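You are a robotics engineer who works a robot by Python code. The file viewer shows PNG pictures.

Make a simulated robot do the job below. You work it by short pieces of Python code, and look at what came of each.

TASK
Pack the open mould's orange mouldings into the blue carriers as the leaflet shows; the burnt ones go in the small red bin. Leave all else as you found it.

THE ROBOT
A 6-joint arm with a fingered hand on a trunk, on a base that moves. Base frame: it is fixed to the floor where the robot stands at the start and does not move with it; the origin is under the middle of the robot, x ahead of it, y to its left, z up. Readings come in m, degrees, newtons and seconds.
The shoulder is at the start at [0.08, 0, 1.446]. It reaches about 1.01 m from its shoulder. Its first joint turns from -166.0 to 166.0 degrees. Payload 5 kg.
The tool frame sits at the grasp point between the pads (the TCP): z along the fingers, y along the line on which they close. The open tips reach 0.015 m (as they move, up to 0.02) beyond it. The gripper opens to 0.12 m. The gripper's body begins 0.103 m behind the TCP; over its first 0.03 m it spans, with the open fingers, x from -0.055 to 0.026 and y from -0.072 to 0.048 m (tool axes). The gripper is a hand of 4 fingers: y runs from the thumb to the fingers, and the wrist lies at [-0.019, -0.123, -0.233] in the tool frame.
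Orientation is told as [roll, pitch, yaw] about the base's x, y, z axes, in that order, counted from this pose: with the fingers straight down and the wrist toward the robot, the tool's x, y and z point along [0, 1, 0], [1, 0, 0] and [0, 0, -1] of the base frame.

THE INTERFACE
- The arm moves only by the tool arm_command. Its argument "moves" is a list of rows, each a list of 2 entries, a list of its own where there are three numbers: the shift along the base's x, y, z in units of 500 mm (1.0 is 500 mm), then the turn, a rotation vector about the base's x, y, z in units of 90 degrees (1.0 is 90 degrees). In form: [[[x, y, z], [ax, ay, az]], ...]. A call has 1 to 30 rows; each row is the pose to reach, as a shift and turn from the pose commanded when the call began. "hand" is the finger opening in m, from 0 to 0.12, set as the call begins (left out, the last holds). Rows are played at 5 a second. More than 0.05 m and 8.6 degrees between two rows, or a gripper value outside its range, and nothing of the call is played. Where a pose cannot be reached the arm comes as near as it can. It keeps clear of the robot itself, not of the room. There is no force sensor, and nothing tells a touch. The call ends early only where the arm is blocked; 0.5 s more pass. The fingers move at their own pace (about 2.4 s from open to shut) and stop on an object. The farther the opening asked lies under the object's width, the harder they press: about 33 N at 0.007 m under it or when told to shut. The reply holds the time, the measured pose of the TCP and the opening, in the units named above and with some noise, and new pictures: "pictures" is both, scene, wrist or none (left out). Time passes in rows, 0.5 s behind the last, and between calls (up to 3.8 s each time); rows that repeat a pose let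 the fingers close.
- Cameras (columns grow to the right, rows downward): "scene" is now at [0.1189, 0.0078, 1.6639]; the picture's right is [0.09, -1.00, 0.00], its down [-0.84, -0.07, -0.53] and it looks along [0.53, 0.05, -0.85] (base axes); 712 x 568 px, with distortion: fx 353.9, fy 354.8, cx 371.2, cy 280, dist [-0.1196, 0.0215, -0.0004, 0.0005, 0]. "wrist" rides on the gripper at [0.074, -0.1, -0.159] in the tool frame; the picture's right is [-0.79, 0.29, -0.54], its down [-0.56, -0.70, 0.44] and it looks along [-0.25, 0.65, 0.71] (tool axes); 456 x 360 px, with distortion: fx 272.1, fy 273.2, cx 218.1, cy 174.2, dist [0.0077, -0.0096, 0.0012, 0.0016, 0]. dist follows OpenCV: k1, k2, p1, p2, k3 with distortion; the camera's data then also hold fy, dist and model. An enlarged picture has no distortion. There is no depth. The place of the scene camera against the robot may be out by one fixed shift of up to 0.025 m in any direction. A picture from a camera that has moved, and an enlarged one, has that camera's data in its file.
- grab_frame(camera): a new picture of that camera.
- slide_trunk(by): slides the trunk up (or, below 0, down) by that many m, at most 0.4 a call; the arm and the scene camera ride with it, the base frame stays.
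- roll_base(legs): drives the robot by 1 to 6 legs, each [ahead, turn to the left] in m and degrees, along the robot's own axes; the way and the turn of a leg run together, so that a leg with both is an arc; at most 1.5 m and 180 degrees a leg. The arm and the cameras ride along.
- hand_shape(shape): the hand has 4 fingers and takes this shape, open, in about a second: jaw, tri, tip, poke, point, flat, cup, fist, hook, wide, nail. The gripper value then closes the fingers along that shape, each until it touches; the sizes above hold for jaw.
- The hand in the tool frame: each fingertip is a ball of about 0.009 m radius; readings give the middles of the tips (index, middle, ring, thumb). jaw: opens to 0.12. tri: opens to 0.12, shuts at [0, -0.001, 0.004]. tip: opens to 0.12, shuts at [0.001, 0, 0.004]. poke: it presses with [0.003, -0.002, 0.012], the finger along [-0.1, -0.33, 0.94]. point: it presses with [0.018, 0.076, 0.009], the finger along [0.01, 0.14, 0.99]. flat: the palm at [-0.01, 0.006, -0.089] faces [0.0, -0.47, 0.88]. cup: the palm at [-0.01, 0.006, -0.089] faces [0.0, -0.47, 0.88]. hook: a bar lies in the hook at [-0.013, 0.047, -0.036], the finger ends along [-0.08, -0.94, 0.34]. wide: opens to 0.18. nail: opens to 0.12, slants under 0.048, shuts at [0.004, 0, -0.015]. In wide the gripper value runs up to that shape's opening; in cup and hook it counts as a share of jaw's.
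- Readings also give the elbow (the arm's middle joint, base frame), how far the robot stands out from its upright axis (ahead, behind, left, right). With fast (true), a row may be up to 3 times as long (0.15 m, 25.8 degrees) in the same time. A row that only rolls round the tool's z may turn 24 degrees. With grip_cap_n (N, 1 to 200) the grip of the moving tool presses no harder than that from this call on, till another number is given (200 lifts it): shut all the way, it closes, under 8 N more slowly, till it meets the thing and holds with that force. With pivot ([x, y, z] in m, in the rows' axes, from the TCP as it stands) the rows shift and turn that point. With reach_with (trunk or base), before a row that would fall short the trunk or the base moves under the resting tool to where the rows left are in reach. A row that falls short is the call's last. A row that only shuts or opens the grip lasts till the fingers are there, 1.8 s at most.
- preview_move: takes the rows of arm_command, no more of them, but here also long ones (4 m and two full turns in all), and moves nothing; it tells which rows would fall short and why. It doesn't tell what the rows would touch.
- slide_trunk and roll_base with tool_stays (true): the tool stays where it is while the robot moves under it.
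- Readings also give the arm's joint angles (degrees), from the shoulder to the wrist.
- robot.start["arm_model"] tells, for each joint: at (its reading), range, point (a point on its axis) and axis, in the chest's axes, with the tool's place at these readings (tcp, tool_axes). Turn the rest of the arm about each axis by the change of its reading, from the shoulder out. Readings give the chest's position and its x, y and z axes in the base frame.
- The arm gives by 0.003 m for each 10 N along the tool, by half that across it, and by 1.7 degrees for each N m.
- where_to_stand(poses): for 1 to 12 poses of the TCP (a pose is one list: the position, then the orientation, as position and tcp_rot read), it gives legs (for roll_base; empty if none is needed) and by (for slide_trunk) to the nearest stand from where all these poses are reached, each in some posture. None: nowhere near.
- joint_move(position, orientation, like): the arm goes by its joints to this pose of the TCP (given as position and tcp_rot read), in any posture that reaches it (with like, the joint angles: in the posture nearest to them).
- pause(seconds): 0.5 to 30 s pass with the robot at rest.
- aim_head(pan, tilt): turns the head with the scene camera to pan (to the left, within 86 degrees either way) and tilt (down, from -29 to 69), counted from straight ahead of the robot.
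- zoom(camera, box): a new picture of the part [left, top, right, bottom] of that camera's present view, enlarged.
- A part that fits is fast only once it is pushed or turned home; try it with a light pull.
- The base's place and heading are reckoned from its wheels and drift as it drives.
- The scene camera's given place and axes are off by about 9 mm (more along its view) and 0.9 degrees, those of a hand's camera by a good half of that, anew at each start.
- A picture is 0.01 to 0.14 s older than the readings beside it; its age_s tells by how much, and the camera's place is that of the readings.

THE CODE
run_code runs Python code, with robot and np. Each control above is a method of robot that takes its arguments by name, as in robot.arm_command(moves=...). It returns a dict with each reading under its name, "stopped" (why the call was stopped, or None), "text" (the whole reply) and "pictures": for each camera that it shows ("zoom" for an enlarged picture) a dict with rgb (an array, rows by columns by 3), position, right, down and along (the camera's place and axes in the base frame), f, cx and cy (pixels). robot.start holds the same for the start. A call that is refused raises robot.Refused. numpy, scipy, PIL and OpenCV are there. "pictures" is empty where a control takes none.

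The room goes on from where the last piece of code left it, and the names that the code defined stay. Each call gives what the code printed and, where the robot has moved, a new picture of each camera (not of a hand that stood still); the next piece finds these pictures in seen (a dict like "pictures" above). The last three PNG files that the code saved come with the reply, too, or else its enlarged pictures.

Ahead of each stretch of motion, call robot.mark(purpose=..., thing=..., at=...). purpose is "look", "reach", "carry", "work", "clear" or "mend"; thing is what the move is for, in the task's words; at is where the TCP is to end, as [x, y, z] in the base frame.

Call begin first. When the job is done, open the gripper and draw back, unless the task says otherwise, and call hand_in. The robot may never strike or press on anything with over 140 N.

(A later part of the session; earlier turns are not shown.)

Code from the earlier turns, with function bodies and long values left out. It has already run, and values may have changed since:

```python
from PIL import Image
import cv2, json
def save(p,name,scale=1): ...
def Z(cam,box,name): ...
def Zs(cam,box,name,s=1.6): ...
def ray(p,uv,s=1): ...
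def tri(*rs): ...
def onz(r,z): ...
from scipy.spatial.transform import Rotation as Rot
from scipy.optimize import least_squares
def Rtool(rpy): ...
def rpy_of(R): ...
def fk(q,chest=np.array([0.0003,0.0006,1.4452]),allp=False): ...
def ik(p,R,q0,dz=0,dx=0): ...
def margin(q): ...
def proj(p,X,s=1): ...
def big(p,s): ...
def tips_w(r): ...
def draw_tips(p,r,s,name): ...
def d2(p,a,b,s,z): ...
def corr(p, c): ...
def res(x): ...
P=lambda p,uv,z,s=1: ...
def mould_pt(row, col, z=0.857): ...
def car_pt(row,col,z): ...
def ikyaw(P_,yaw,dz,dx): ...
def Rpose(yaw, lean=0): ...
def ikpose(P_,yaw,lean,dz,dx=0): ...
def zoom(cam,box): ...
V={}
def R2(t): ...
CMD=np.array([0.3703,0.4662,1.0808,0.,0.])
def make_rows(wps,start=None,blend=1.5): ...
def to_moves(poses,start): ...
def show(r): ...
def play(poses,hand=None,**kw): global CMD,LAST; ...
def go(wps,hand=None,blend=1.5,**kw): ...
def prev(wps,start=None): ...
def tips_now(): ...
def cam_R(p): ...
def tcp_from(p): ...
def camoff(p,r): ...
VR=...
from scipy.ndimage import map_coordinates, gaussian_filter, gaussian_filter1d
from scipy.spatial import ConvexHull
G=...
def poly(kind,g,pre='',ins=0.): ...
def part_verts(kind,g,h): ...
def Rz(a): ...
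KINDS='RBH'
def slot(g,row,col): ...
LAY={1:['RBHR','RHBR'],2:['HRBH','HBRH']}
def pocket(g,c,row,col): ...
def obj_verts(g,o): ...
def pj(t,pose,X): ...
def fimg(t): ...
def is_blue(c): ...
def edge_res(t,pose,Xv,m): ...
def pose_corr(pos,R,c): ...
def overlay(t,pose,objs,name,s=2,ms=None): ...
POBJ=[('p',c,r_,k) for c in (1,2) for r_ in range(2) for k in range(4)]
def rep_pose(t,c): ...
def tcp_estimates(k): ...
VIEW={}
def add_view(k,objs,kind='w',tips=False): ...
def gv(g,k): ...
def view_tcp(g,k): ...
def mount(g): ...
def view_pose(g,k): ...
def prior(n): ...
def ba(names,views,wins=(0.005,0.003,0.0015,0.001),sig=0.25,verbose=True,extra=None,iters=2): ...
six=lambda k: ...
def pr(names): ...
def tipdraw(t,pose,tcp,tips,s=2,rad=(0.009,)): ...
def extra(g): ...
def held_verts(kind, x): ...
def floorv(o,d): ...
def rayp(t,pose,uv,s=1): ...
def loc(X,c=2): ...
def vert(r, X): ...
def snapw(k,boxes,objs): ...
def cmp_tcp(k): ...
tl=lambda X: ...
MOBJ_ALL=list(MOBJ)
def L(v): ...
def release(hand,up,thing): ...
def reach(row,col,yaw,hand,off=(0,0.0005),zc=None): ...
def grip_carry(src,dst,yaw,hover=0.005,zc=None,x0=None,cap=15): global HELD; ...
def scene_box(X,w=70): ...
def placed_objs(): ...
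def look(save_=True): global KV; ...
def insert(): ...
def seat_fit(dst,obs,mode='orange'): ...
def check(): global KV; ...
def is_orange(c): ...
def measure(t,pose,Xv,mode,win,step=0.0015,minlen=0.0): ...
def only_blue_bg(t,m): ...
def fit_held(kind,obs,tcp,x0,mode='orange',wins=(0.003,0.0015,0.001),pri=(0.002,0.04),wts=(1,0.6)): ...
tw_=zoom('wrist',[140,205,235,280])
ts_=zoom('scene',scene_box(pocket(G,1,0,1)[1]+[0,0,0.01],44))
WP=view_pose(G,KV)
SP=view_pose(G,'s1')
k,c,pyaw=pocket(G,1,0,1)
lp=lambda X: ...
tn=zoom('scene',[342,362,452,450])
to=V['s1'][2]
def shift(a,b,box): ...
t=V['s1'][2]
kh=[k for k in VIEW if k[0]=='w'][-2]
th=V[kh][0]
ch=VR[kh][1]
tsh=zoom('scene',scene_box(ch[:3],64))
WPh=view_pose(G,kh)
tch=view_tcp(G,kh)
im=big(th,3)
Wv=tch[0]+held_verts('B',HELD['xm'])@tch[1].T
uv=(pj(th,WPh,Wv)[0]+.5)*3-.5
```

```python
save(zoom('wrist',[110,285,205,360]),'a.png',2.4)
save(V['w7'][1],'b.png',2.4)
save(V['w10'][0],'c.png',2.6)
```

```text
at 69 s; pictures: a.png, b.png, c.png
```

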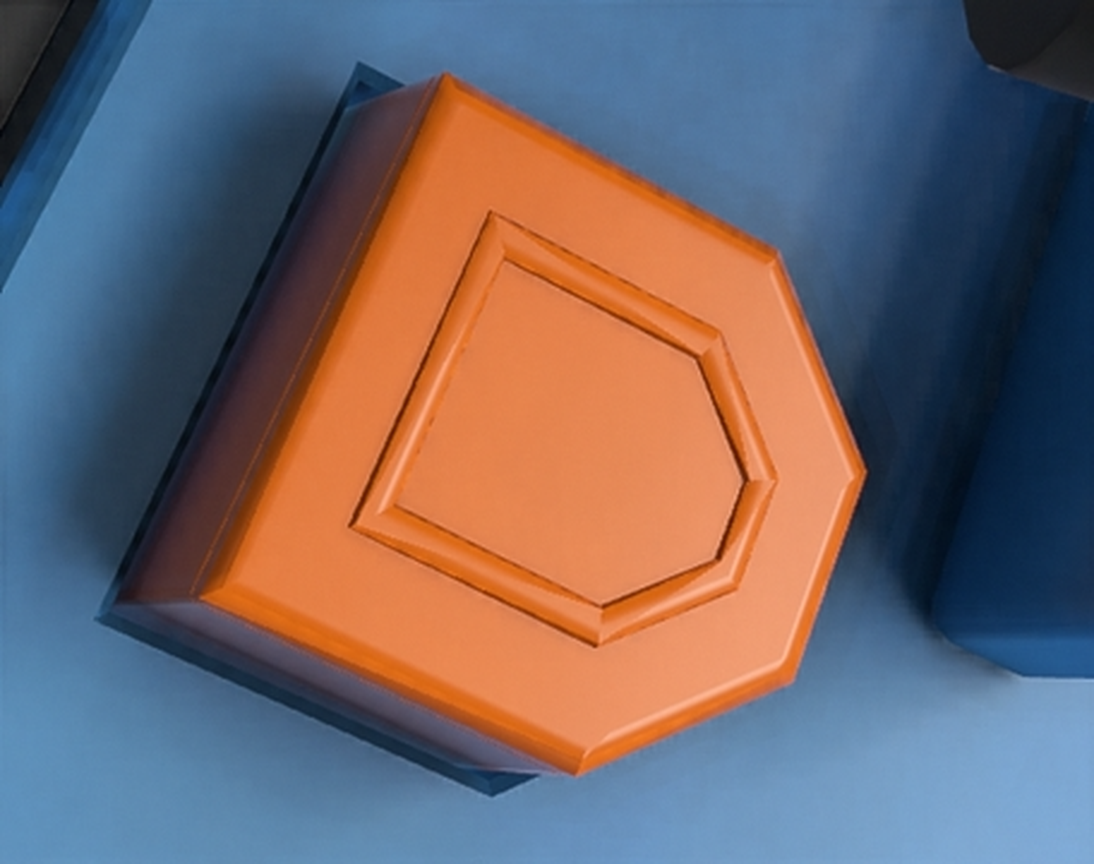

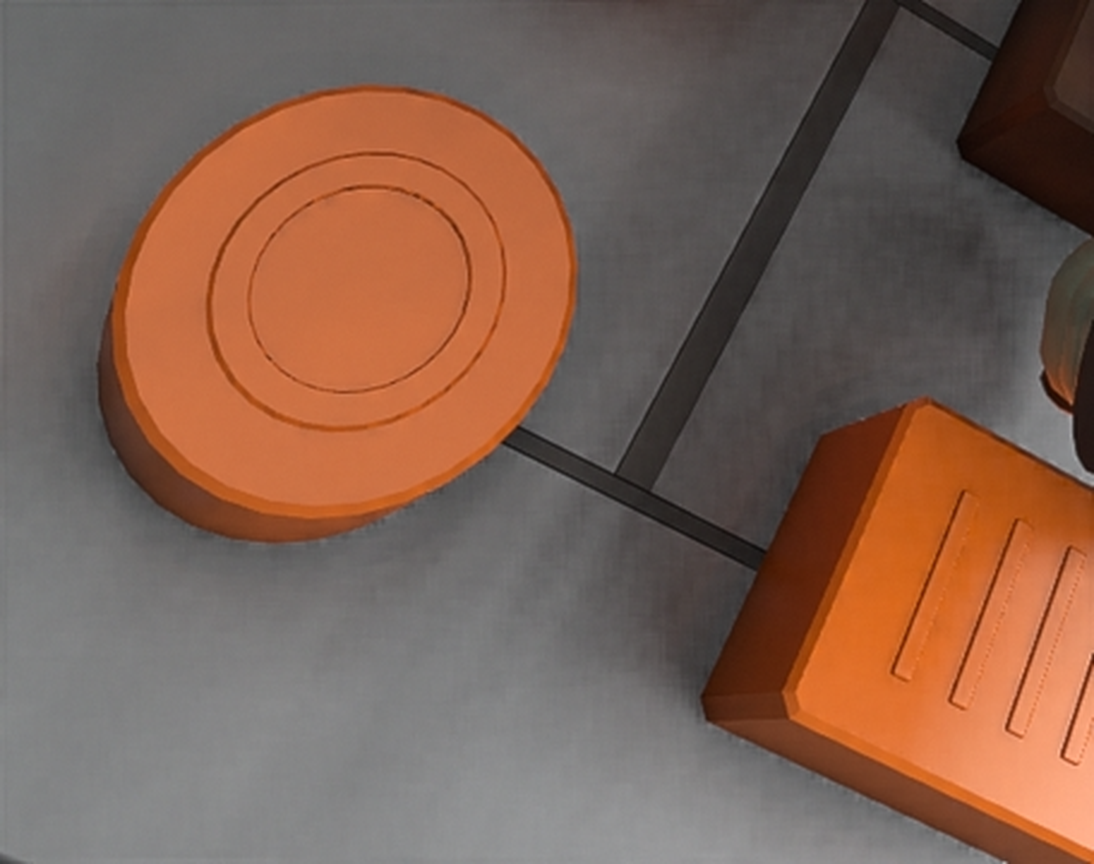

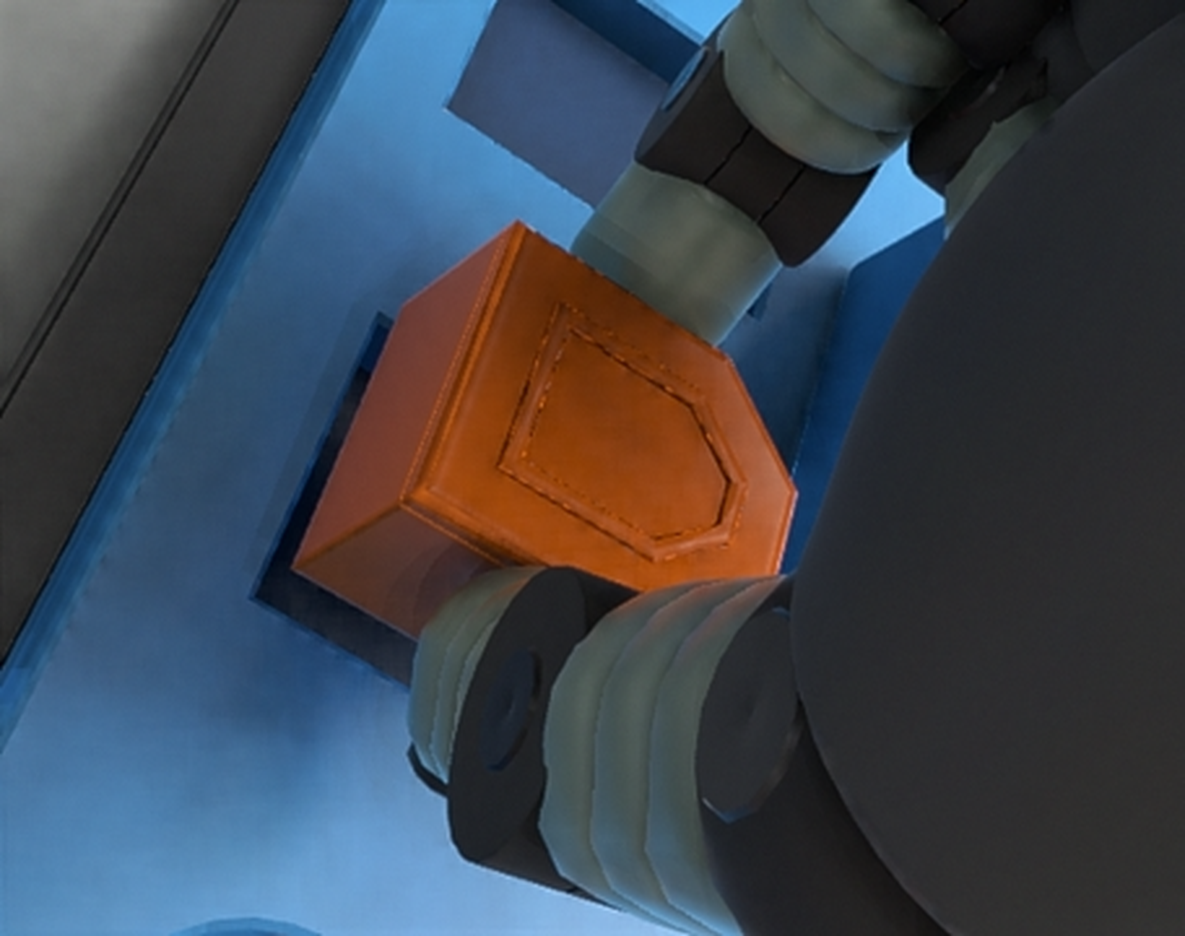

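```python
SH=dict(h=0.024,rR=0.0166,bR=0.0007,r1=0.0105,r2=0.0080,LB=0.0412,WB=0.0272,cB=0.0013,bB=0.0007,rp=0.006,rw=0.0016,rl=0.0159,
        LH=0.0352,WH=0.0292,SH=0.0246,NH=0.012,bH=0.001,s1=0.6,s2=0.47,so=0.0,sl1=0.6,sl2=0.47)
def poly2(k,s,ins=0.):
    if k=='B':
        l,w,c=s['LB']/2-ins,s['WB']/2-ins,s['cB']-0.6*ins
        return np.array([[l,w-c],[l-c,w],[-l+c,w],[-l,w-c],[-l,-w+c],[-l+c,-w],[l-c,-w],[l,-w+c]])
    return poly(k,s,ins=ins)
def pmodel(k,s,h=None):
    # vertices: top, shoulder, bottom rings; then the raised marks
    h=h or s['h'];b=s['b'+k];a=poly2(k,s,b);f=poly2(k,s);n=len(a)
    Vv=[np.c_[a,np.zeros(n)],np.c_[f,np.full(n,-b)],np.c_[f,np.full(n,-h)]]
    if k=='B': loops=[np.array([[u+s['rw']/2,s['rl']/2],[u-s['rw']/2,s['rl']/2],[u-s['rw']/2,-s['rl']/2],[u+s['rw']/2,-s['rl']/2]]) for u in s['rp']*np.arange(-2,3)]
    elif k=='R': loops=[f/s['rR']*s['r1'],(f/s['rR']*s['r2'])[::-1]]
    else: loops=[f*[s['sl1'],s['s1']]+[s['so'],0],(f*[s['sl2'],s['s2']]+[s['so'],0])[::-1]]
    segs=[];o=3*n
    for lp_ in loops:
        m=len(lp_);Vv.append(np.c_[lp_,np.full(m,0.0002)]);segs+=[(o+i,o+(i+1)%m) for i in range(m)];o+=m
    return np.vstack(Vv),n,segs
def feats(k,Vl,n,segs,uv,cam,ppm,nobottom=False):
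    out=[];hv=ConvexHull(uv[:3*n]).vertices;cen=uv[hv].mean(0)
    for i,j in zip(hv,np.roll(hv,-1)):
        if nobottom and i>=2*n and j>=2*n: continue
        out.append((i,j,0))
    def facing(i,j):
        d=Vl[j]-Vl[i];nn=np.array([d[1],-d[0],0]);v=cam-Vl[i];return nn@v/np.linalg.norm(nn)/np.linalg.norm(v)
    if k!='H': out+=[(n+i,n+(i+1)%n,1) for i in range(n) if facing(n+i,n+(i+1)%n)>0.15]
    out+=[(i,j,2) for i,j in segs if facing(i,j)>0.2]
    return out,cen
def measure2(t,pose,k,Rp,tp_,s,win,h=None,nobottom=False,bluebg=False,step=0.001):
    Vl,n,segs=pmodel(k,s,h);uv,dep=pj(t,pose,tp_+Vl@Rp.T);H,W=t['rgb'].shape[:2]
    if dep.min()<0.03 or uv[:,0].max()<0 or uv[:,0].min()>W or uv[:,1].max()<0 or uv[:,1].min()>H: return None
    ppm=t['f']/dep.mean();fs,cen=feats(k,Vl,n,segs,uv,(pose[0]-tp_)@Rp,ppm,nobottom);A=[]
    for i,j,ty in fs:
        d=uv[j]-uv[i];L_=np.linalg.norm(d)
        if L_<(0.0008 if k=='R' else 0.0025)*ppm: continue
        nn=np.array([d[1],-d[0]])/L_
        if nn@(uv[i]-cen)<0: nn=-nn
        m=max(1,int(L_/(step*ppm)));ss=(np.arange(m)+.5)/m
        if m>4: ss=ss[1:-1]
        A+=[(i,j,ty,*(uv[i]+s_*d),*nn) for s_ in ss]
    A=np.array(A);I,J,Ty=A[:,:3].astype(int).T;Pp=A[:,3:5];N=A[:,5:7]
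    wpx=max(1.5,win*ppm);pad=max(2.5,0.0005*ppm);ss=np.arange(-wpx-pad,wpx+pad+.01,0.25);npad=int(pad*4)
    S=Pp[:,None]+ss[None,:,None]*N[:,None]
    ok=(S[...,0].min(1)>1)&(S[...,0].max(1)<W-2)&(S[...,1].min(1)>1)&(S[...,1].max(1)<H-2)
    T=np.stack([-N[:,1],N[:,0]],1);F=fimg(t);C=0
    for q in (-1.5,0,1.5):
        Sq=S+q*T[:,None];C=C+np.stack([map_coordinates(F[...,c],[Sq[...,1],Sq[...,0]],order=1,mode='nearest') for c in range(3)],-1)/3
    gr=np.linalg.norm(gaussian_filter1d(C,2.5,axis=1,order=1)*4,axis=-1)
    ridge=gaussian_filter1d(C[...,0]*.6+C[...,1]*.4,3.5,axis=1,order=2)*16
    Ci=np.roll(C,npad,1);Co=np.roll(C,-npad,1);oi,oo=is_orange(Ci),is_orange(Co)
    sil=oi&~oo
    if bluebg: sil&=(Co[...,2]>Co[...,0]*1.25+4)&(Co[...,2]>Co[...,1]+3)
    valid=np.where((Ty==0)[:,None],sil,oi&oo);resp=np.where((Ty==2)[:,None],ridge,gr)
    pk=valid&(resp>=np.roll(resp,1,1))&(resp>np.roll(resp,-1,1));pk[:,:npad]=False;pk[:,-npad:]=False
    sc=np.where(pk,resp*np.exp(-.5*(ss/wpx)**2),-1);kk=sc.argmax(1);ar=np.arange(len(kk))
    ok&=(sc[ar,kk]>0)&(resp[ar,kk]>np.array([6,3,1.0])[Ty])
    kk=np.clip(kk,1,len(ss)-2);a,b,c=resp[ar,kk-1],resp[ar,kk],resp[ar,kk+1];den=np.minimum(a-2*b+c,-1e-9)
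    off=ss[kk]+0.125*np.clip((a-c)/den,-1,1)
    if ok.sum()<4: return None
    return dict(I=I[ok],J=J[ok],Ty=Ty[ok],E=(Pp+off[:,None]*N)[ok],N=N[ok],ppm=ppm)
def overlay2(t,pose,k,Rp,tp_,m,sc=2,h=None):
    Vl,n,segs=pmodel(k,SH,h);uv,dep=pj(t,pose,tp_+Vl@Rp.T);im=big(t,sc);f8=lambda p:tuple(np.round(((p+.5)*sc-.5)*8).astype(int).tolist())
    for i,j,ty in feats(k,Vl,n,segs,uv,(pose[0]-tp_)@Rp,1)[0]: cv2.line(im,f8(uv[i]),f8(uv[j]),(0,255,0),1,cv2.LINE_AA,3)
    if m:
        for e,ty in zip(m['E'],m['Ty']): cv2.circle(im,f8(e),10,[(255,255,0),(255,255,255),(0,255,255)][ty],-1,cv2.LINE_AA,3)
    return im
# calibrate the shapes on parts in the mould, each picture with a small free shift
CAL=[]
for kv in ['w2','w3','w4','w7','s1']:
    for t in V[kv]:
        for o in MOBJ_ALL:
            X=slot(G,o[1],o[2]);pose=view_pose(G,kv);u,d=pj(t,pose,X[None])
            if d[0]>0.05 and t['f']/d[0]>(2000 if kv=='s1' else 2400) and 0<u[0,0]<t['rgb'].shape[1] and 0<u[0,1]<t['rgb'].shape[0]: CAL.append((kv,t,KINDS[o[1]],X))
print(len(CAL),[(c_[0],c_[2]) for c_ in CAL if c_[0]!='s1'])
Rm=Rz(G['myaw']);sn=[n for n in SH if n not in('rl',)];kvs=['w2','w3','w4','w7','s1'];dv=np.zeros((5,3))
for win in (0.0012,0.0008,0.0005,0.0004):
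    Ms=[measure2(t,view_pose(G,kv),k,Rm,X+dv[kvs.index(kv)],SH,win) for kv,t,k,X in CAL]
    x0=np.r_[[SH[n] for n in sn],dv.ravel()];poses={kv:view_pose(G,kv) for kv in kvs}
    def f(x):
        s=dict(SH);s.update(zip(sn,x));d=x[len(sn):].reshape(5,3);Vs={k:pmodel(k,s)[0]@Rm.T for k in 'RBH'}
        return np.concatenate([edge_res(t,poses[kv],X+d[kvs.index(kv)]+Vs[k],m)*(0.5 if kv=='s1' else 1) for (kv,t,k,X),m in zip(CAL,Ms) if m]+[d.ravel()/0.0005*0.3,(x-x0)[:len(sn)]/np.array([0.1 if n[0]=='s' and n!='so' else 0.002 for n in sn])*0.1])
    s_=least_squares(f,x0,loss='cauchy',f_scale=max(0.1,win*200),x_scale=np.r_[[0.05 if n[0]=='s' and n!='so' else 0.001 for n in sn],[0.001]*15],max_nfev=15)
    SH.update(zip(sn,map(float,s_.x)));dv=s_.x[len(sn):].reshape(5,3);print(win,np.median(np.abs(s_.fun)))
print({n:round(v*1000,2) for n,v in SH.items()},dv*1000)
ims=[]
for kk in 'RBH':
    cand=sorted([(m['ppm']*len(m['E']),i) for i,(c_,m) in enumerate(zip(CAL,Ms)) if m and c_[2]==kk])[::-1][:2]
    for _,i in cand:
        kv,t,k,X=CAL[i];im=overlay2(t,poses[kv],k,Rm,X+dv[kvs.index(kv)],Ms[i],2.2);u=(pj(t,poses[kv],(X-[0,0,0.01])[None])[0][0]*2.2).astype(int)
        ims.append(np.pad(im,((250,250),(250,250),(0,0)))[u[1]:u[1]+500,u[0]:u[0]+500])
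Image.fromarray(np.vstack([np.hstack(ims[0::2]),np.hstack(ims[1::2])])).save('a.png')
```

```text
59 [('w2', 'R'), ('w2', 'R'), ('w2', 'B'), ('w2', 'R'), ('w2', 'B'), ('w2', 'B'), ('w2', 'H'), ('w2', 'H'), ('w2', 'H'), ('w2', 'B'), ('w2', 'H'), ('w2', 'H'), ('w3', 'R'), ('w3', 'R'), ('w3', 'B'), ('w3', 'R'), ('w3', 'B'), ('w3', 'B'), ('w3', 'H'), ('w3', 'H'), ('w3', 'H'), ('w4', 'R'), ('w4', 'R'), ('w4', 'R'), ('w4', 'B'), ('w4', 'B'), ('w4', 'H'), ('w7', 'R'), ('w7', 'R'), ('w7', 'R'), ('w7', 'B'), ('w7', 'B'), ('w7', 'H')]
0.0012 0.05962612343638021
0.0008 0.04263953398435372
0.0005 0.03441161973966536
0.0004 0.03362476704160079
{'h': 23.27, 'rR': 16.97, 'bR': 0.82, 'r1': 10.72, 'r2': 8.08, 'LB': 40.53, 'WB': 28.02, 'cB': 0.85, 'bB': 0.43, 'rp': 6.0, 'rw': 2.08, 'rl': 15.9, 'LH': 35.93, 'WH': 29.92, 'SH': 24.83, 'NH': 12.04, 'bH': 0.44, 's1': 582.78, 's2': 483.56, 'so': 0.01, 'sl1': 552.77, 'sl2': 567.06} [[-0.0289  0.0109 -0.5286]
 [ 0.1098  0.0749 -0.7866]
 [ 0.0381  0.0208 -0.5161]
 [ 0.013   0.1567 -0.8263]
 [ 0.0026 -0.0886 -0.6066]]
at 69 s; pictures: a.png
```

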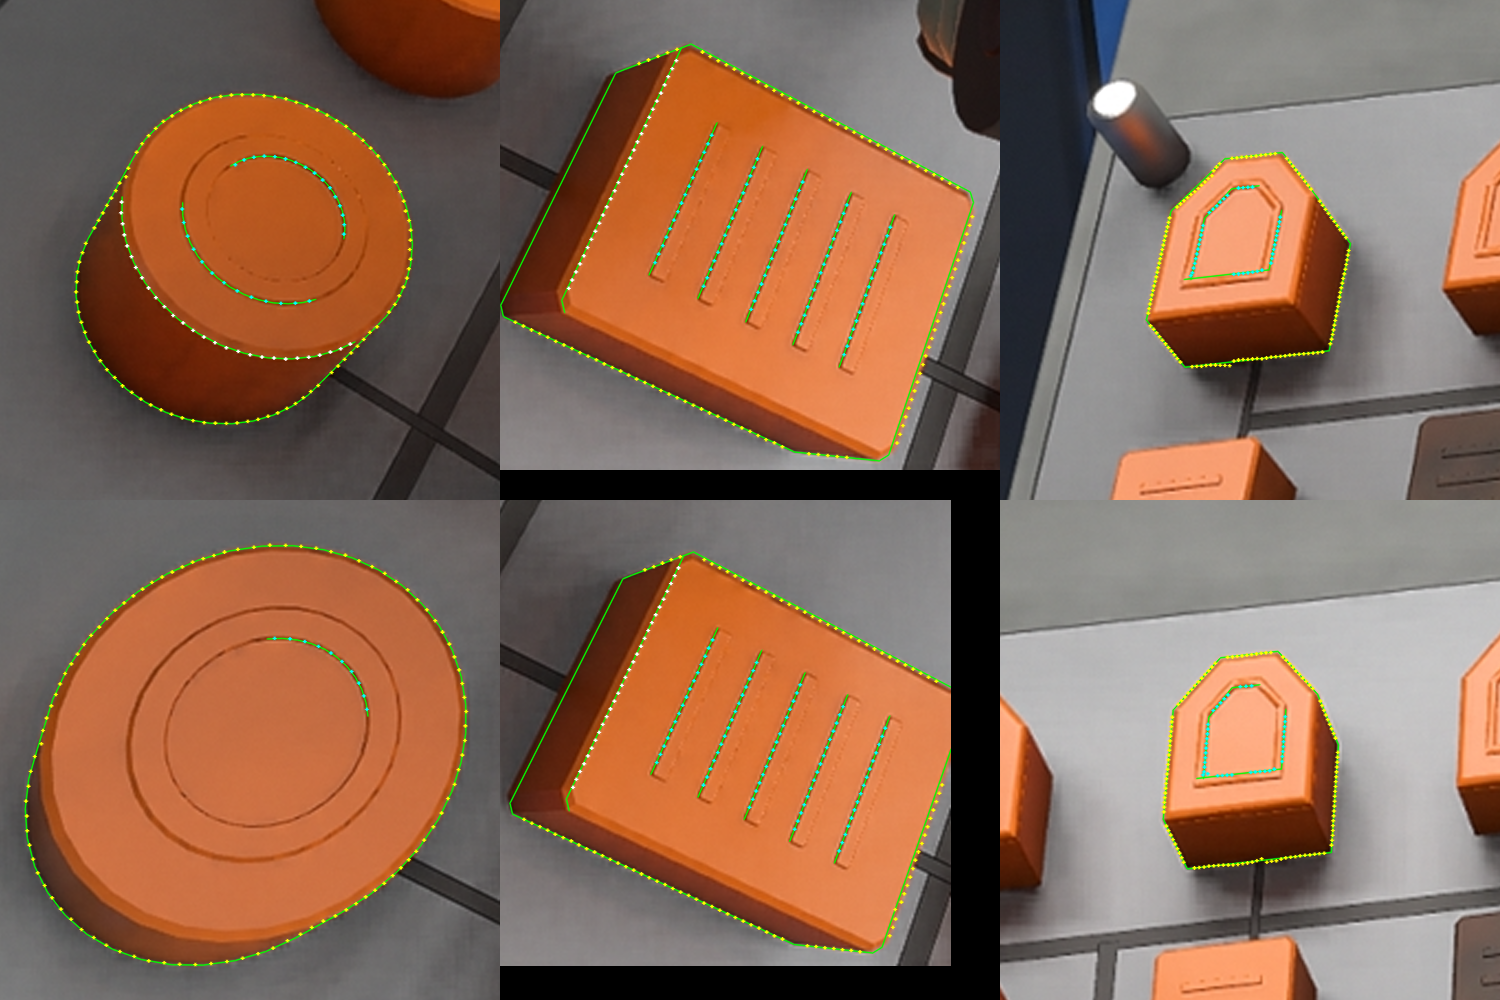

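```python
th_=zoom('wrist',[110,285,205,360]);WP=view_pose(G,KV)
k,ch_,py=pocket(G,1,0,2);zt_=ch_[2]+0.0148
Q=lambda uv,z=0:((onz(rayp(th_,WP,uv,2.4),zt_+z)-ch_)@Rz(py)*1000)[:2].round(2)
print('body',[Q(u,-0.0008) for u in [(444,72),(778,248),(867,470),(794,683),(578,776),(200,597)]])
print('outer',[Q(u) for u in [(491,212),(722,334),(778,480),(740,588),(597,647),(350,525)]])
print('inner',[Q(u) for u in [(504,260),(698,356),(744,481),(719,559),(601,605),(395,505)]])
```

```text
body [array([-16.48,  14.91]), array([ 8.58, 14.6 ]), array([19.5 ,  5.41]), array([19.41, -6.72]), array([  8.27, -15.44]), array([-16.84, -15.02])]
outer [array([-10.33,   8.85]), array([6.72, 8.5 ]), array([13.62,  2.57]), array([13.62, -3.55]), array([ 6.25, -9.39]), array([-10.69,  -9.03])]
inner [array([-8.36,  6.8 ]), array([5.74, 6.79]), array([11.49,  1.71]), array([11.68, -2.64]), array([ 5.55, -7.39]), array([-8.66, -7.2 ])]
at 69 s; pictures: 172_zoom.png
```

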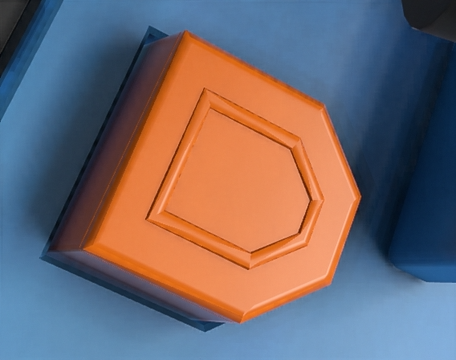

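```python
SH.update(h=0.024,rR=0.017,LB=0.042,WB=0.028,LH=0.036,WH=0.030,SH=0.025,NH=0.012,bB=0.0009,cB=0.0015,bH=0.0006,i1=0.006,i2=0.008,rw=0.0018)
for n in ('s1','s2','so','sl1','sl2'): SH.pop(n)
def poly2(k,s,ins=0.):
    if k=='B':
        l,w,c=s['LB']/2-ins,s['WB']/2-ins,s['cB']-0.586*ins
        return np.array([[l,w-c],[l-c,w],[-l+c,w],[-l,w-c],[-l,-w+c],[-l+c,-w],[l-c,-w],[l,-w+c]])
    if k=='R': return poly(k,s,ins=ins)
    l,w,sd,n=s['LH']/2,s['WH']/2,s['SH'],s['NH']/2
    return np.array([[l-ins,n-.474*ins],[-l+sd-.357*ins,w-ins],[-l+ins,w-ins],[-l+ins,-w+ins],[-l+sd-.357*ins,-w+ins],[l-ins,-n+.474*ins]])
def pmodel(k,s,h=None):
    h=h or s['h'];b=s['b'+k];a=poly2(k,s,b);f=poly2(k,s);n=len(a)
    Vv=[np.c_[a,np.zeros(n)],np.c_[f,np.full(n,-b)],np.c_[f,np.full(n,-h)]]
    if k=='B': loops=[np.array([[u+s['rw']/2,s['rl']/2],[u-s['rw']/2,s['rl']/2],[u-s['rw']/2,-s['rl']/2],[u+s['rw']/2,-s['rl']/2]]) for u in s['rp']*np.arange(-2,3)]
    elif k=='R': loops=[f/s['rR']*s['r1'],(f/s['rR']*s['r2'])[::-1]]
    else: loops=[poly2(k,s,s['i1']),poly2(k,s,s['i2'])[::-1]]
    segs=[];o=3*n
    for lp_ in loops:
        m=len(lp_);Vv.append(np.c_[lp_,np.full(m,0.0002)]);segs+=[(o+i,o+(i+1)%m) for i in range(m)];o+=m
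    return np.vstack(Vv),n,segs
sn=['h','bR','r1','r2','cB','bB','rw','bH','i1','i2','LB','WB','rR','LH','WH'];dv[:]=[0,0,-0.0003];nom=np.array([SH[n] for n in sn])
for win in (0.0007,0.0005,0.0004,0.0003):
    Ms=[measure2(t,view_pose(G,kv),k,Rm,X+dv[kvs.index(kv)],SH,win) for kv,t,k,X in CAL]
    x0=np.r_[[SH[n] for n in sn],dv.ravel()]
    def f(x):
        s=dict(SH);s.update(zip(sn,x));d=x[len(sn):].reshape(5,3);Vs={k:pmodel(k,s)[0]@Rm.T for k in 'RBH'}
        return np.concatenate([edge_res(t,poses[kv],X+d[kvs.index(kv)]+Vs[k],m)*(0.5 if kv=='s1' else 1) for (kv,t,k,X),m in zip(CAL,Ms) if m]+[d.ravel()/0.0005*0.3,(x[:len(sn)]-nom)/0.001*0.1])
    s_=least_squares(f,x0,loss='cauchy',f_scale=max(0.1,win*200),x_scale=0.001,max_nfev=15)
    SH.update(zip(sn,map(float,s_.x)));dv=s_.x[len(sn):].reshape(5,3);print(win,np.median(np.abs(s_.fun)))
print({n:round(v*1000,2) for n,v in SH.items()},dv*1000)
def fit_part(k,obs,Rp0,tp0,wins=(0.002,0.0012,0.0007,0.0004,0.0004),pri=(0.002,0.002,0.001,0.04),h=None,nobottom=False,wts=(1,0.5),quiet=False):
    x=np.zeros(6);Vl=pmodel(k,SH,h)[0]
    P_=lambda x:(Rot.from_rotvec(x[3:]).as_matrix()@Rp0,tp0+x[:3])
    sg=np.r_[pri[:3],[pri[3]]*3]
    if k=='R': sg[5]=1e-3
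    for win in wins:
        ms=[measure2(t,ps_,k,*P_(x),SH,win,h,nobottom,bluebg=(t['rgb'].shape[1]>500)) for t,ps_ in obs]
        def f(x):
            R_,t_=P_(x);Wv=t_+Vl@R_.T
            e=[w*edge_res(t,ps_,Wv,m)*np.where((m['Ty']>0)&(win>0.001),0.3,1) for (t,ps_),m,w in zip(obs,ms,wts) if m]
            return np.concatenate(e+[x/sg*0.25])
        s=least_squares(f,x,loss='cauchy',f_scale=max(0.1,win*200),x_scale=[1e-3]*3+[.03]*3);x=s.x
    if not quiet: print(' n',[np.bincount(m['Ty'],minlength=3).tolist() if m else 0 for m in ms],'med',np.median(np.abs(s.fun[:-6])).round(3))
    return (*P_(x),ms)
def side(ims,name):
    h=max(i.shape[0] for i in ims);Image.fromarray(np.hstack([np.pad(i,((0,h-i.shape[0]),(0,0),(0,0))) for i in ims])).save(name)
ang=lambda R_,yaw:Rot.from_matrix(Rz(yaw).T@R_).as_rotvec(degrees=True).round(2)
# stored hover picture of the box
Rp0=tch[1]@np.diag([-1,1,-1.]);tp0=tch[0]+tch[1]@np.array([0.0003,-0.0005,-0.0018])
R_,t_,ms=fit_part('B',[(th,WPh)],Rp0,tp0);print('box hover top',lp(t_),'bottom',lp(t_-0.024*R_[:,2]),ang(R_,pyaw),((t_-tch[0])@tch[1]*1000).round(2))
i1=overlay2(th,WPh,'B',R_,t_,ms[0],2.6)[150:800,200:900]
t10=V['w10'][0];tc10=view_tcp(G,'w10')
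R_,t_,ms=fit_part('H',[(t10,view_pose(G,'w10'))],tc10[1]@np.diag([-1,1,-1.]),tc10[0]+tc10[1]@np.array([0,-0.0005,-0.0018]))
print('house hover bottom',((t_-0.024*R_[:,2]-ch_)@Rz(py)*1000).round(2),ang(R_,py),((t_-tc10[0])@tc10[1]*1000).round(2))
side([i1,overlay2(t10,view_pose(G,'w10'),'H',R_,t_,ms[0],2.6)[150:800,200:900]],'a.png')
obs=[(tw_,WP),(ts_,SP)]
Rt_,tt_,ms=fit_part('B',obs,Rz(pyaw)@Rot.from_euler('y',-15.5,degrees=True).as_matrix(),c+Rz(pyaw)@np.array([-0.0012,-0.0002,0.019]),nobottom=True)
print('tilted',lp(tt_),ang(Rt_,pyaw))
side([overlay2(t,p_,'B',Rt_,tt_,m,s_) for (t,p_),m,s_ in zip(obs,ms,(1.6,1))],'b.png')
```

```text
0.0007 0.03375652610337751
0.0005 0.03300384178574359
0.0004 0.032897008304248035
0.0003 0.03291486009353045
{'h': 23.33, 'rR': 16.97, 'bR': 0.83, 'r1': 10.71, 'r2': 8.08, 'LB': 42.06, 'WB': 28.07, 'cB': 1.66, 'bB': 1.14, 'rp': 6.0, 'rw': 2.05, 'rl': 15.9, 'LH': 35.88, 'WH': 29.9, 'SH': 25.0, 'NH': 12.0, 'bH': 0.49, 'i1': 6.2, 'i2': 7.73} [[-0.1092 -0.0087 -0.4131]
 [ 0.0596  0.0617 -0.666 ]
 [ 0.0199  0.0402 -0.5443]
 [-0.0006  0.1723 -0.8351]
 [-0.0126 -0.0441 -0.6246]]
 n [[82, 33, 60]] med 0.023
box hover top [-0.13  1.31 30.41] bottom [-0.16  0.99  6.41] [-0.76  0.07  1.42] [ 0.13  0.12 -2.34]
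 n [[86, 0, 46]] med 0.049
house hover bottom [-1.35  0.09  6.1 ] [-1.12 -0.15  0.71] [-0.02 -0.15 -2.36]
 n [[66, 24, 0], [62, 0, 0]] med 0.012
tilted [-1.31 -0.14 19.33] [ -0.   -15.03  -0.17]
at 69 s; pictures: a.png, b.png
```

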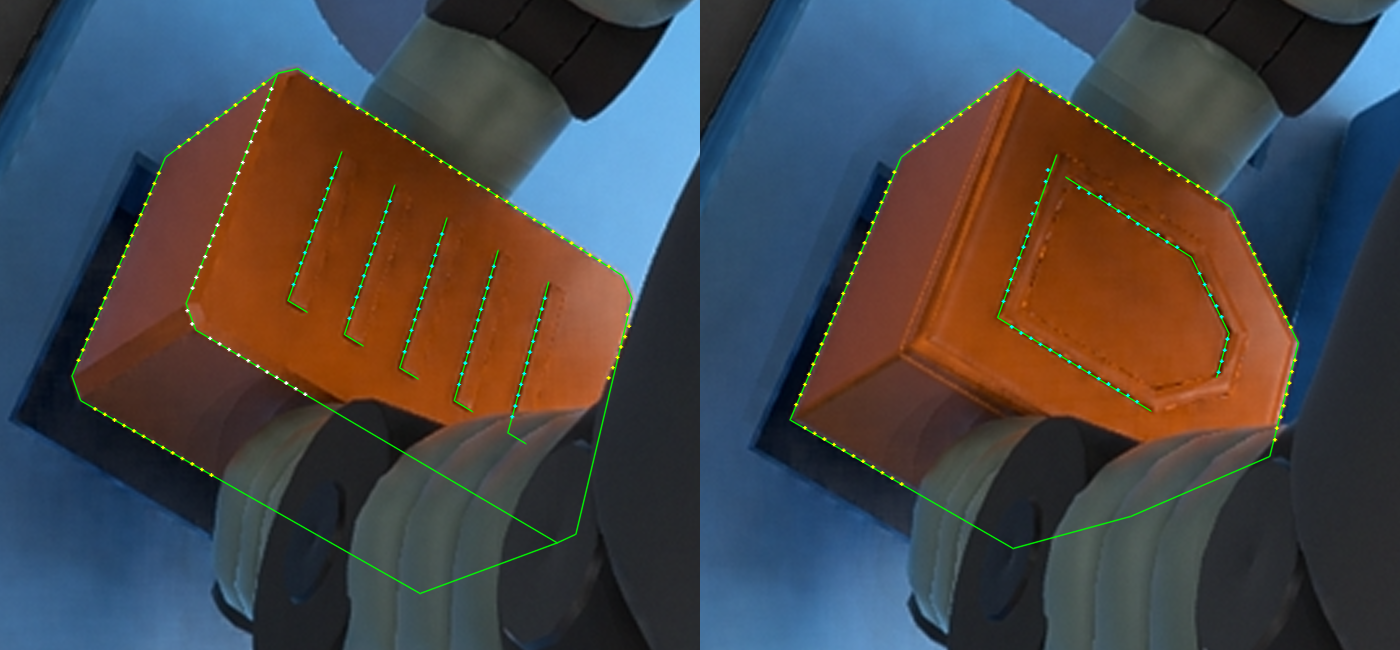

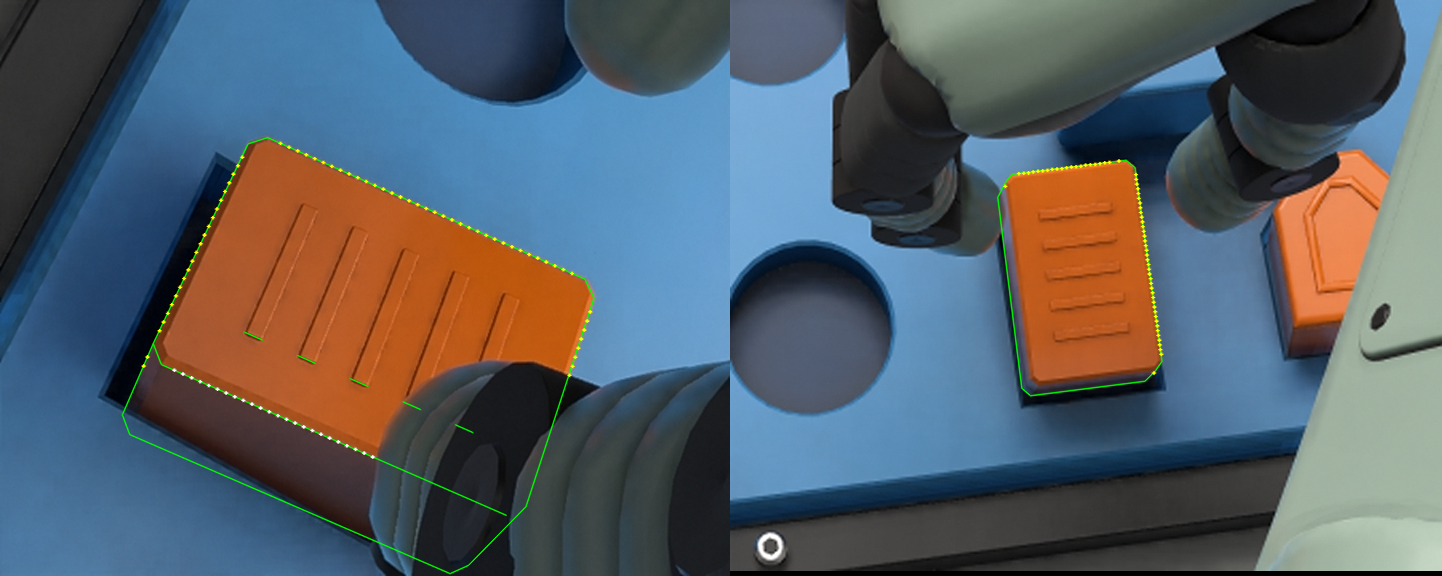

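```python
RM=dict(cl=0.0007,ch=0.0008,cd=0.0008)
def rimpoly(k,off):
    if k=='R':
        a=np.arange(48)*2*np.pi/48;return (0.017+off)*np.stack([np.cos(a),np.sin(a)],1)
    if k=='B':
        l,w=0.021+off,0.014+off;return np.array([[l,w],[-l,w],[-l,-w],[l,-w]])
    return poly2('H',dict(LH=0.036,WH=0.030,SH=0.025,NH=0.012),-off)
def rim_local(c,row,col,rm):
    k=LAY[c][row][col];ctr=np.array([0.036*(2*row-1),-0.058*(col-1.5),0]);sg=1-2*row
    o=rimpoly(k,rm['cl']+rm['ch'])*sg;i=rimpoly(k,rm['cl'])*sg;n=len(o)
    o=np.c_[o,np.zeros(n)];i=np.c_[i,np.full(n,-rm['cd'])]
    return ctr+np.r_[o,i,(o+i)/2],n
def measure_rim(t,pose,Wv,n,win):
    uv,dep=pj(t,pose,Wv);H,W=t['rgb'].shape[:2]
    if dep.min()<0.05 or uv[:,0].max()<0 or uv[:,0].min()>W or uv[:,1].max()<0 or uv[:,1].min()>H: return None
    ppm=t['f']/dep.mean();cen=uv[:n].mean(0);A=[]
    for i in range(n):
        j=(i+1)%n;d=uv[j]-uv[i];L_=np.linalg.norm(d);nn=np.array([d[1],-d[0]])/L_
        if nn@(uv[i]-cen)<0: nn=-nn
        sep=(uv[i]-uv[n+i])@nn
        m=max(1,int(L_/(0.0012*ppm)));ss=(np.arange(m)+.5)/m
        if m>4: ss=ss[1:-1]
        if win>0.0006 or 0.3<sep<3.6: rings=[2]
        elif sep<=0.3: rings=[0]
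        else: rings=[0,1]
        for r_ in rings:
            a,b=uv[r_*n+i],uv[r_*n+j];w=max(1.5,win*ppm) if len(rings)==1 else min(max(1.5,win*ppm),sep/2)
            A+=[(r_*n+i,r_*n+j,r_,*(a+s_*(b-a)),*nn,w,max(sep,0)) for s_ in ss]
    A=np.array(A);I,J,Ty=A[:,:3].astype(int).T;Pp=A[:,3:5];N=A[:,5:7];w=A[:,7]
    pad=max(3,0.0013*ppm);ss=np.arange(-w.max()-pad,w.max()+pad+.01,0.25);npad=int(pad*4)
    S=Pp[:,None]+ss[None,:,None]*N[:,None]
    ok=(S[...,0].min(1)>1)&(S[...,0].max(1)<W-2)&(S[...,1].min(1)>1)&(S[...,1].max(1)<H-2)
    T=np.stack([-N[:,1],N[:,0]],1);F=fimg(t);C=0
    for q in (-1.5,0,1.5):
        Sq=S+q*T[:,None];C=C+np.stack([map_coordinates(F[...,c],[Sq[...,1],Sq[...,0]],order=1,mode='nearest') for c in range(3)],-1)/3
    f=C[...,2]*.6+C[...,1]*.4
    gr=np.where((Ty==2)[:,None],gaussian_filter1d(f,5,axis=1,order=1),gaussian_filter1d(f,2,axis=1,order=1))*4
    Co=np.roll(C,-npad,1);Cn=np.roll(C,6,1)
    pk=(Co[...,2]>1.3*Co[...,0]+5)&(Co[...,2]>Co[...,1]+8)&(Co[...,2]>50)&(Cn[...,2]>Cn[...,0]+2)&(Cn[...,2]>Cn[...,1]+1)&(gr>=np.roll(gr,1,1))&(gr>np.roll(gr,-1,1))&(np.abs(ss)[None]<=w[:,None])
    sc=np.where(pk,gr,-1);kk=np.clip(sc.argmax(1),1,len(ss)-2);ar=np.arange(len(kk));ok&=sc[ar,kk]>2.5
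    if ok.sum()<4: return None
    return dict(I=I[ok],J=J[ok],Ty=Ty[ok],E=(Pp+ss[kk][:,None]*N)[ok],N=N[ok],ppm=ppm)
def cpose(c): return np.array([G['c%dx'%c],G['c%dy'%c],G.get('c%dz'%c,G['cz'])]),Rz(G['c%dyaw'%c])
def fit_carrier(c,tiles,pose,cp=None,wins=(0.0025,0.0015,0.0008,0.0005,0.0004),pri=(0.003,0.003,0.0005,0.002,0.002,0.01),fit_rm=False,quiet=False):
    # the carrier's pose as this camera sees it
    p0,R0_=cp or cpose(c);x=np.zeros(9);sg=np.r_[pri,[0.0005 if fit_rm else 1e-6]*3]
    P_=lambda x:(p0+x[:3],Rot.from_rotvec(x[3:6]).as_matrix()@R0_)
    rm=lambda x:dict(cl=RM['cl']+x[6],ch=RM['ch']+x[7],cd=RM['cd']+x[8])
    for win in wins:
        p,R=P_(x);M=[]
        for r_ in range(2):
            for k_ in range(4):
                Vl,n=rim_local(c,r_,k_,rm(x))
                for t in tiles:
                    m=measure_rim(t,pose,p+Vl@R.T,n,win)
                    if m: M.append((r_,k_,t,m,Vl))
        def f(x):
            p,R=P_(x)
            return np.concatenate([edge_res(t,pose,p+(rim_local(c,r_,k_,rm(x))[0] if fit_rm else Vl)@R.T,m)*np.where(m['Ty']==2,0.6,1) for r_,k_,t,m,Vl in M]+[x/sg*0.3])
        s=least_squares(f,x,loss='cauchy',f_scale=max(0.1,win*200),x_scale=sg);x=s.x
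    if not quiet: print(' carrier n',len(s.fun)-9,'med',np.median(np.abs(s.fun[:-9])).round(3),'shift',(x[:3]*1000).round(2),np.degrees(x[3:6]).round(2),rm(x) if fit_rm else '')
    return P_(x),M
def draw_rims(im,t,pose,c,cp,M,sc):
    f8=lambda p:np.round(((p+.5)*sc-.5)*8).astype(np.int32)
    for r_,k_,tt,m,Vl in M:
        if tt is t:
            n=len(Vl)//3;uv=pj(t,pose,cp[0]+Vl@cp[1].T)[0]
            cv2.polylines(im,[f8(uv[:n])],True,(255,0,255),1,cv2.LINE_AA,3)
            for e,ty in zip(m['E'],m['Ty']): cv2.circle(im,tuple(f8(e).tolist()),8,[(255,255,0),(255,255,255),(0,255,255)][ty],-1,cv2.LINE_AA,3)
    return im
tl_=[tw_,th_,zoom('wrist',[160,165,250,236]),zoom('wrist',[200,300,276,360])]
cpw,M=fit_carrier(1,tl_,WP,fit_rm=True)
side([draw_rims(big(t,1.6),t,WP,1,cpw,M,1.6) for t in tl_[:2]],'a.png');side([draw_rims(big(t,1.6),t,WP,1,cpw,M,1.6) for t in tl_[2:]],'b.png')
cps,M=fit_carrier(1,[tn,ts_],SP)
cp5,M=fit_carrier(1,V['w5'][:2],view_pose(G,'w5'),fit_rm=True)
cph,M=fit_carrier(1,V[kh],WPh,fit_rm=True)
cp_,M=fit_carrier(1,[V['s1'][2]],SP)
```

```text
carrier n 248 med 0.039 shift [ 0.69 -0.94  2.27] [ 0.34 -0.13 -0.13] {'cl': np.float64(0.0005458845295615154), 'ch': np.float64(0.0006261429859120166), 'cd': np.float64(0.0008476029467457858)}
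 carrier n 427 med 0.068 shift [ 1.71  0.38 -1.73] [ 0.58 -0.01 -0.1 ] 
 carrier n 819 med 0.063 shift [-0.09  0.03  0.47] [ 0.03 -0.25 -0.04] {'cl': np.float64(0.0007029026379993545), 'ch': np.float64(0.000801450980983557), 'cd': np.float64(0.0007732078319927211)}
 carrier n 248 med 0.057 shift [-0.84 -1.76  3.19] [-0.95 -0.   -0.58] {'cl': np.float64(0.0006813449853663911), 'ch': np.float64(0.0008308400377726608), 'cd': np.float64(0.000881891517759532)}
 carrier n 696 med 0.067 shift [-0.26 -0.01  1.03] [ 0.01 -0.12  0.01]
at 69 s; pictures: a.png, b.png
```

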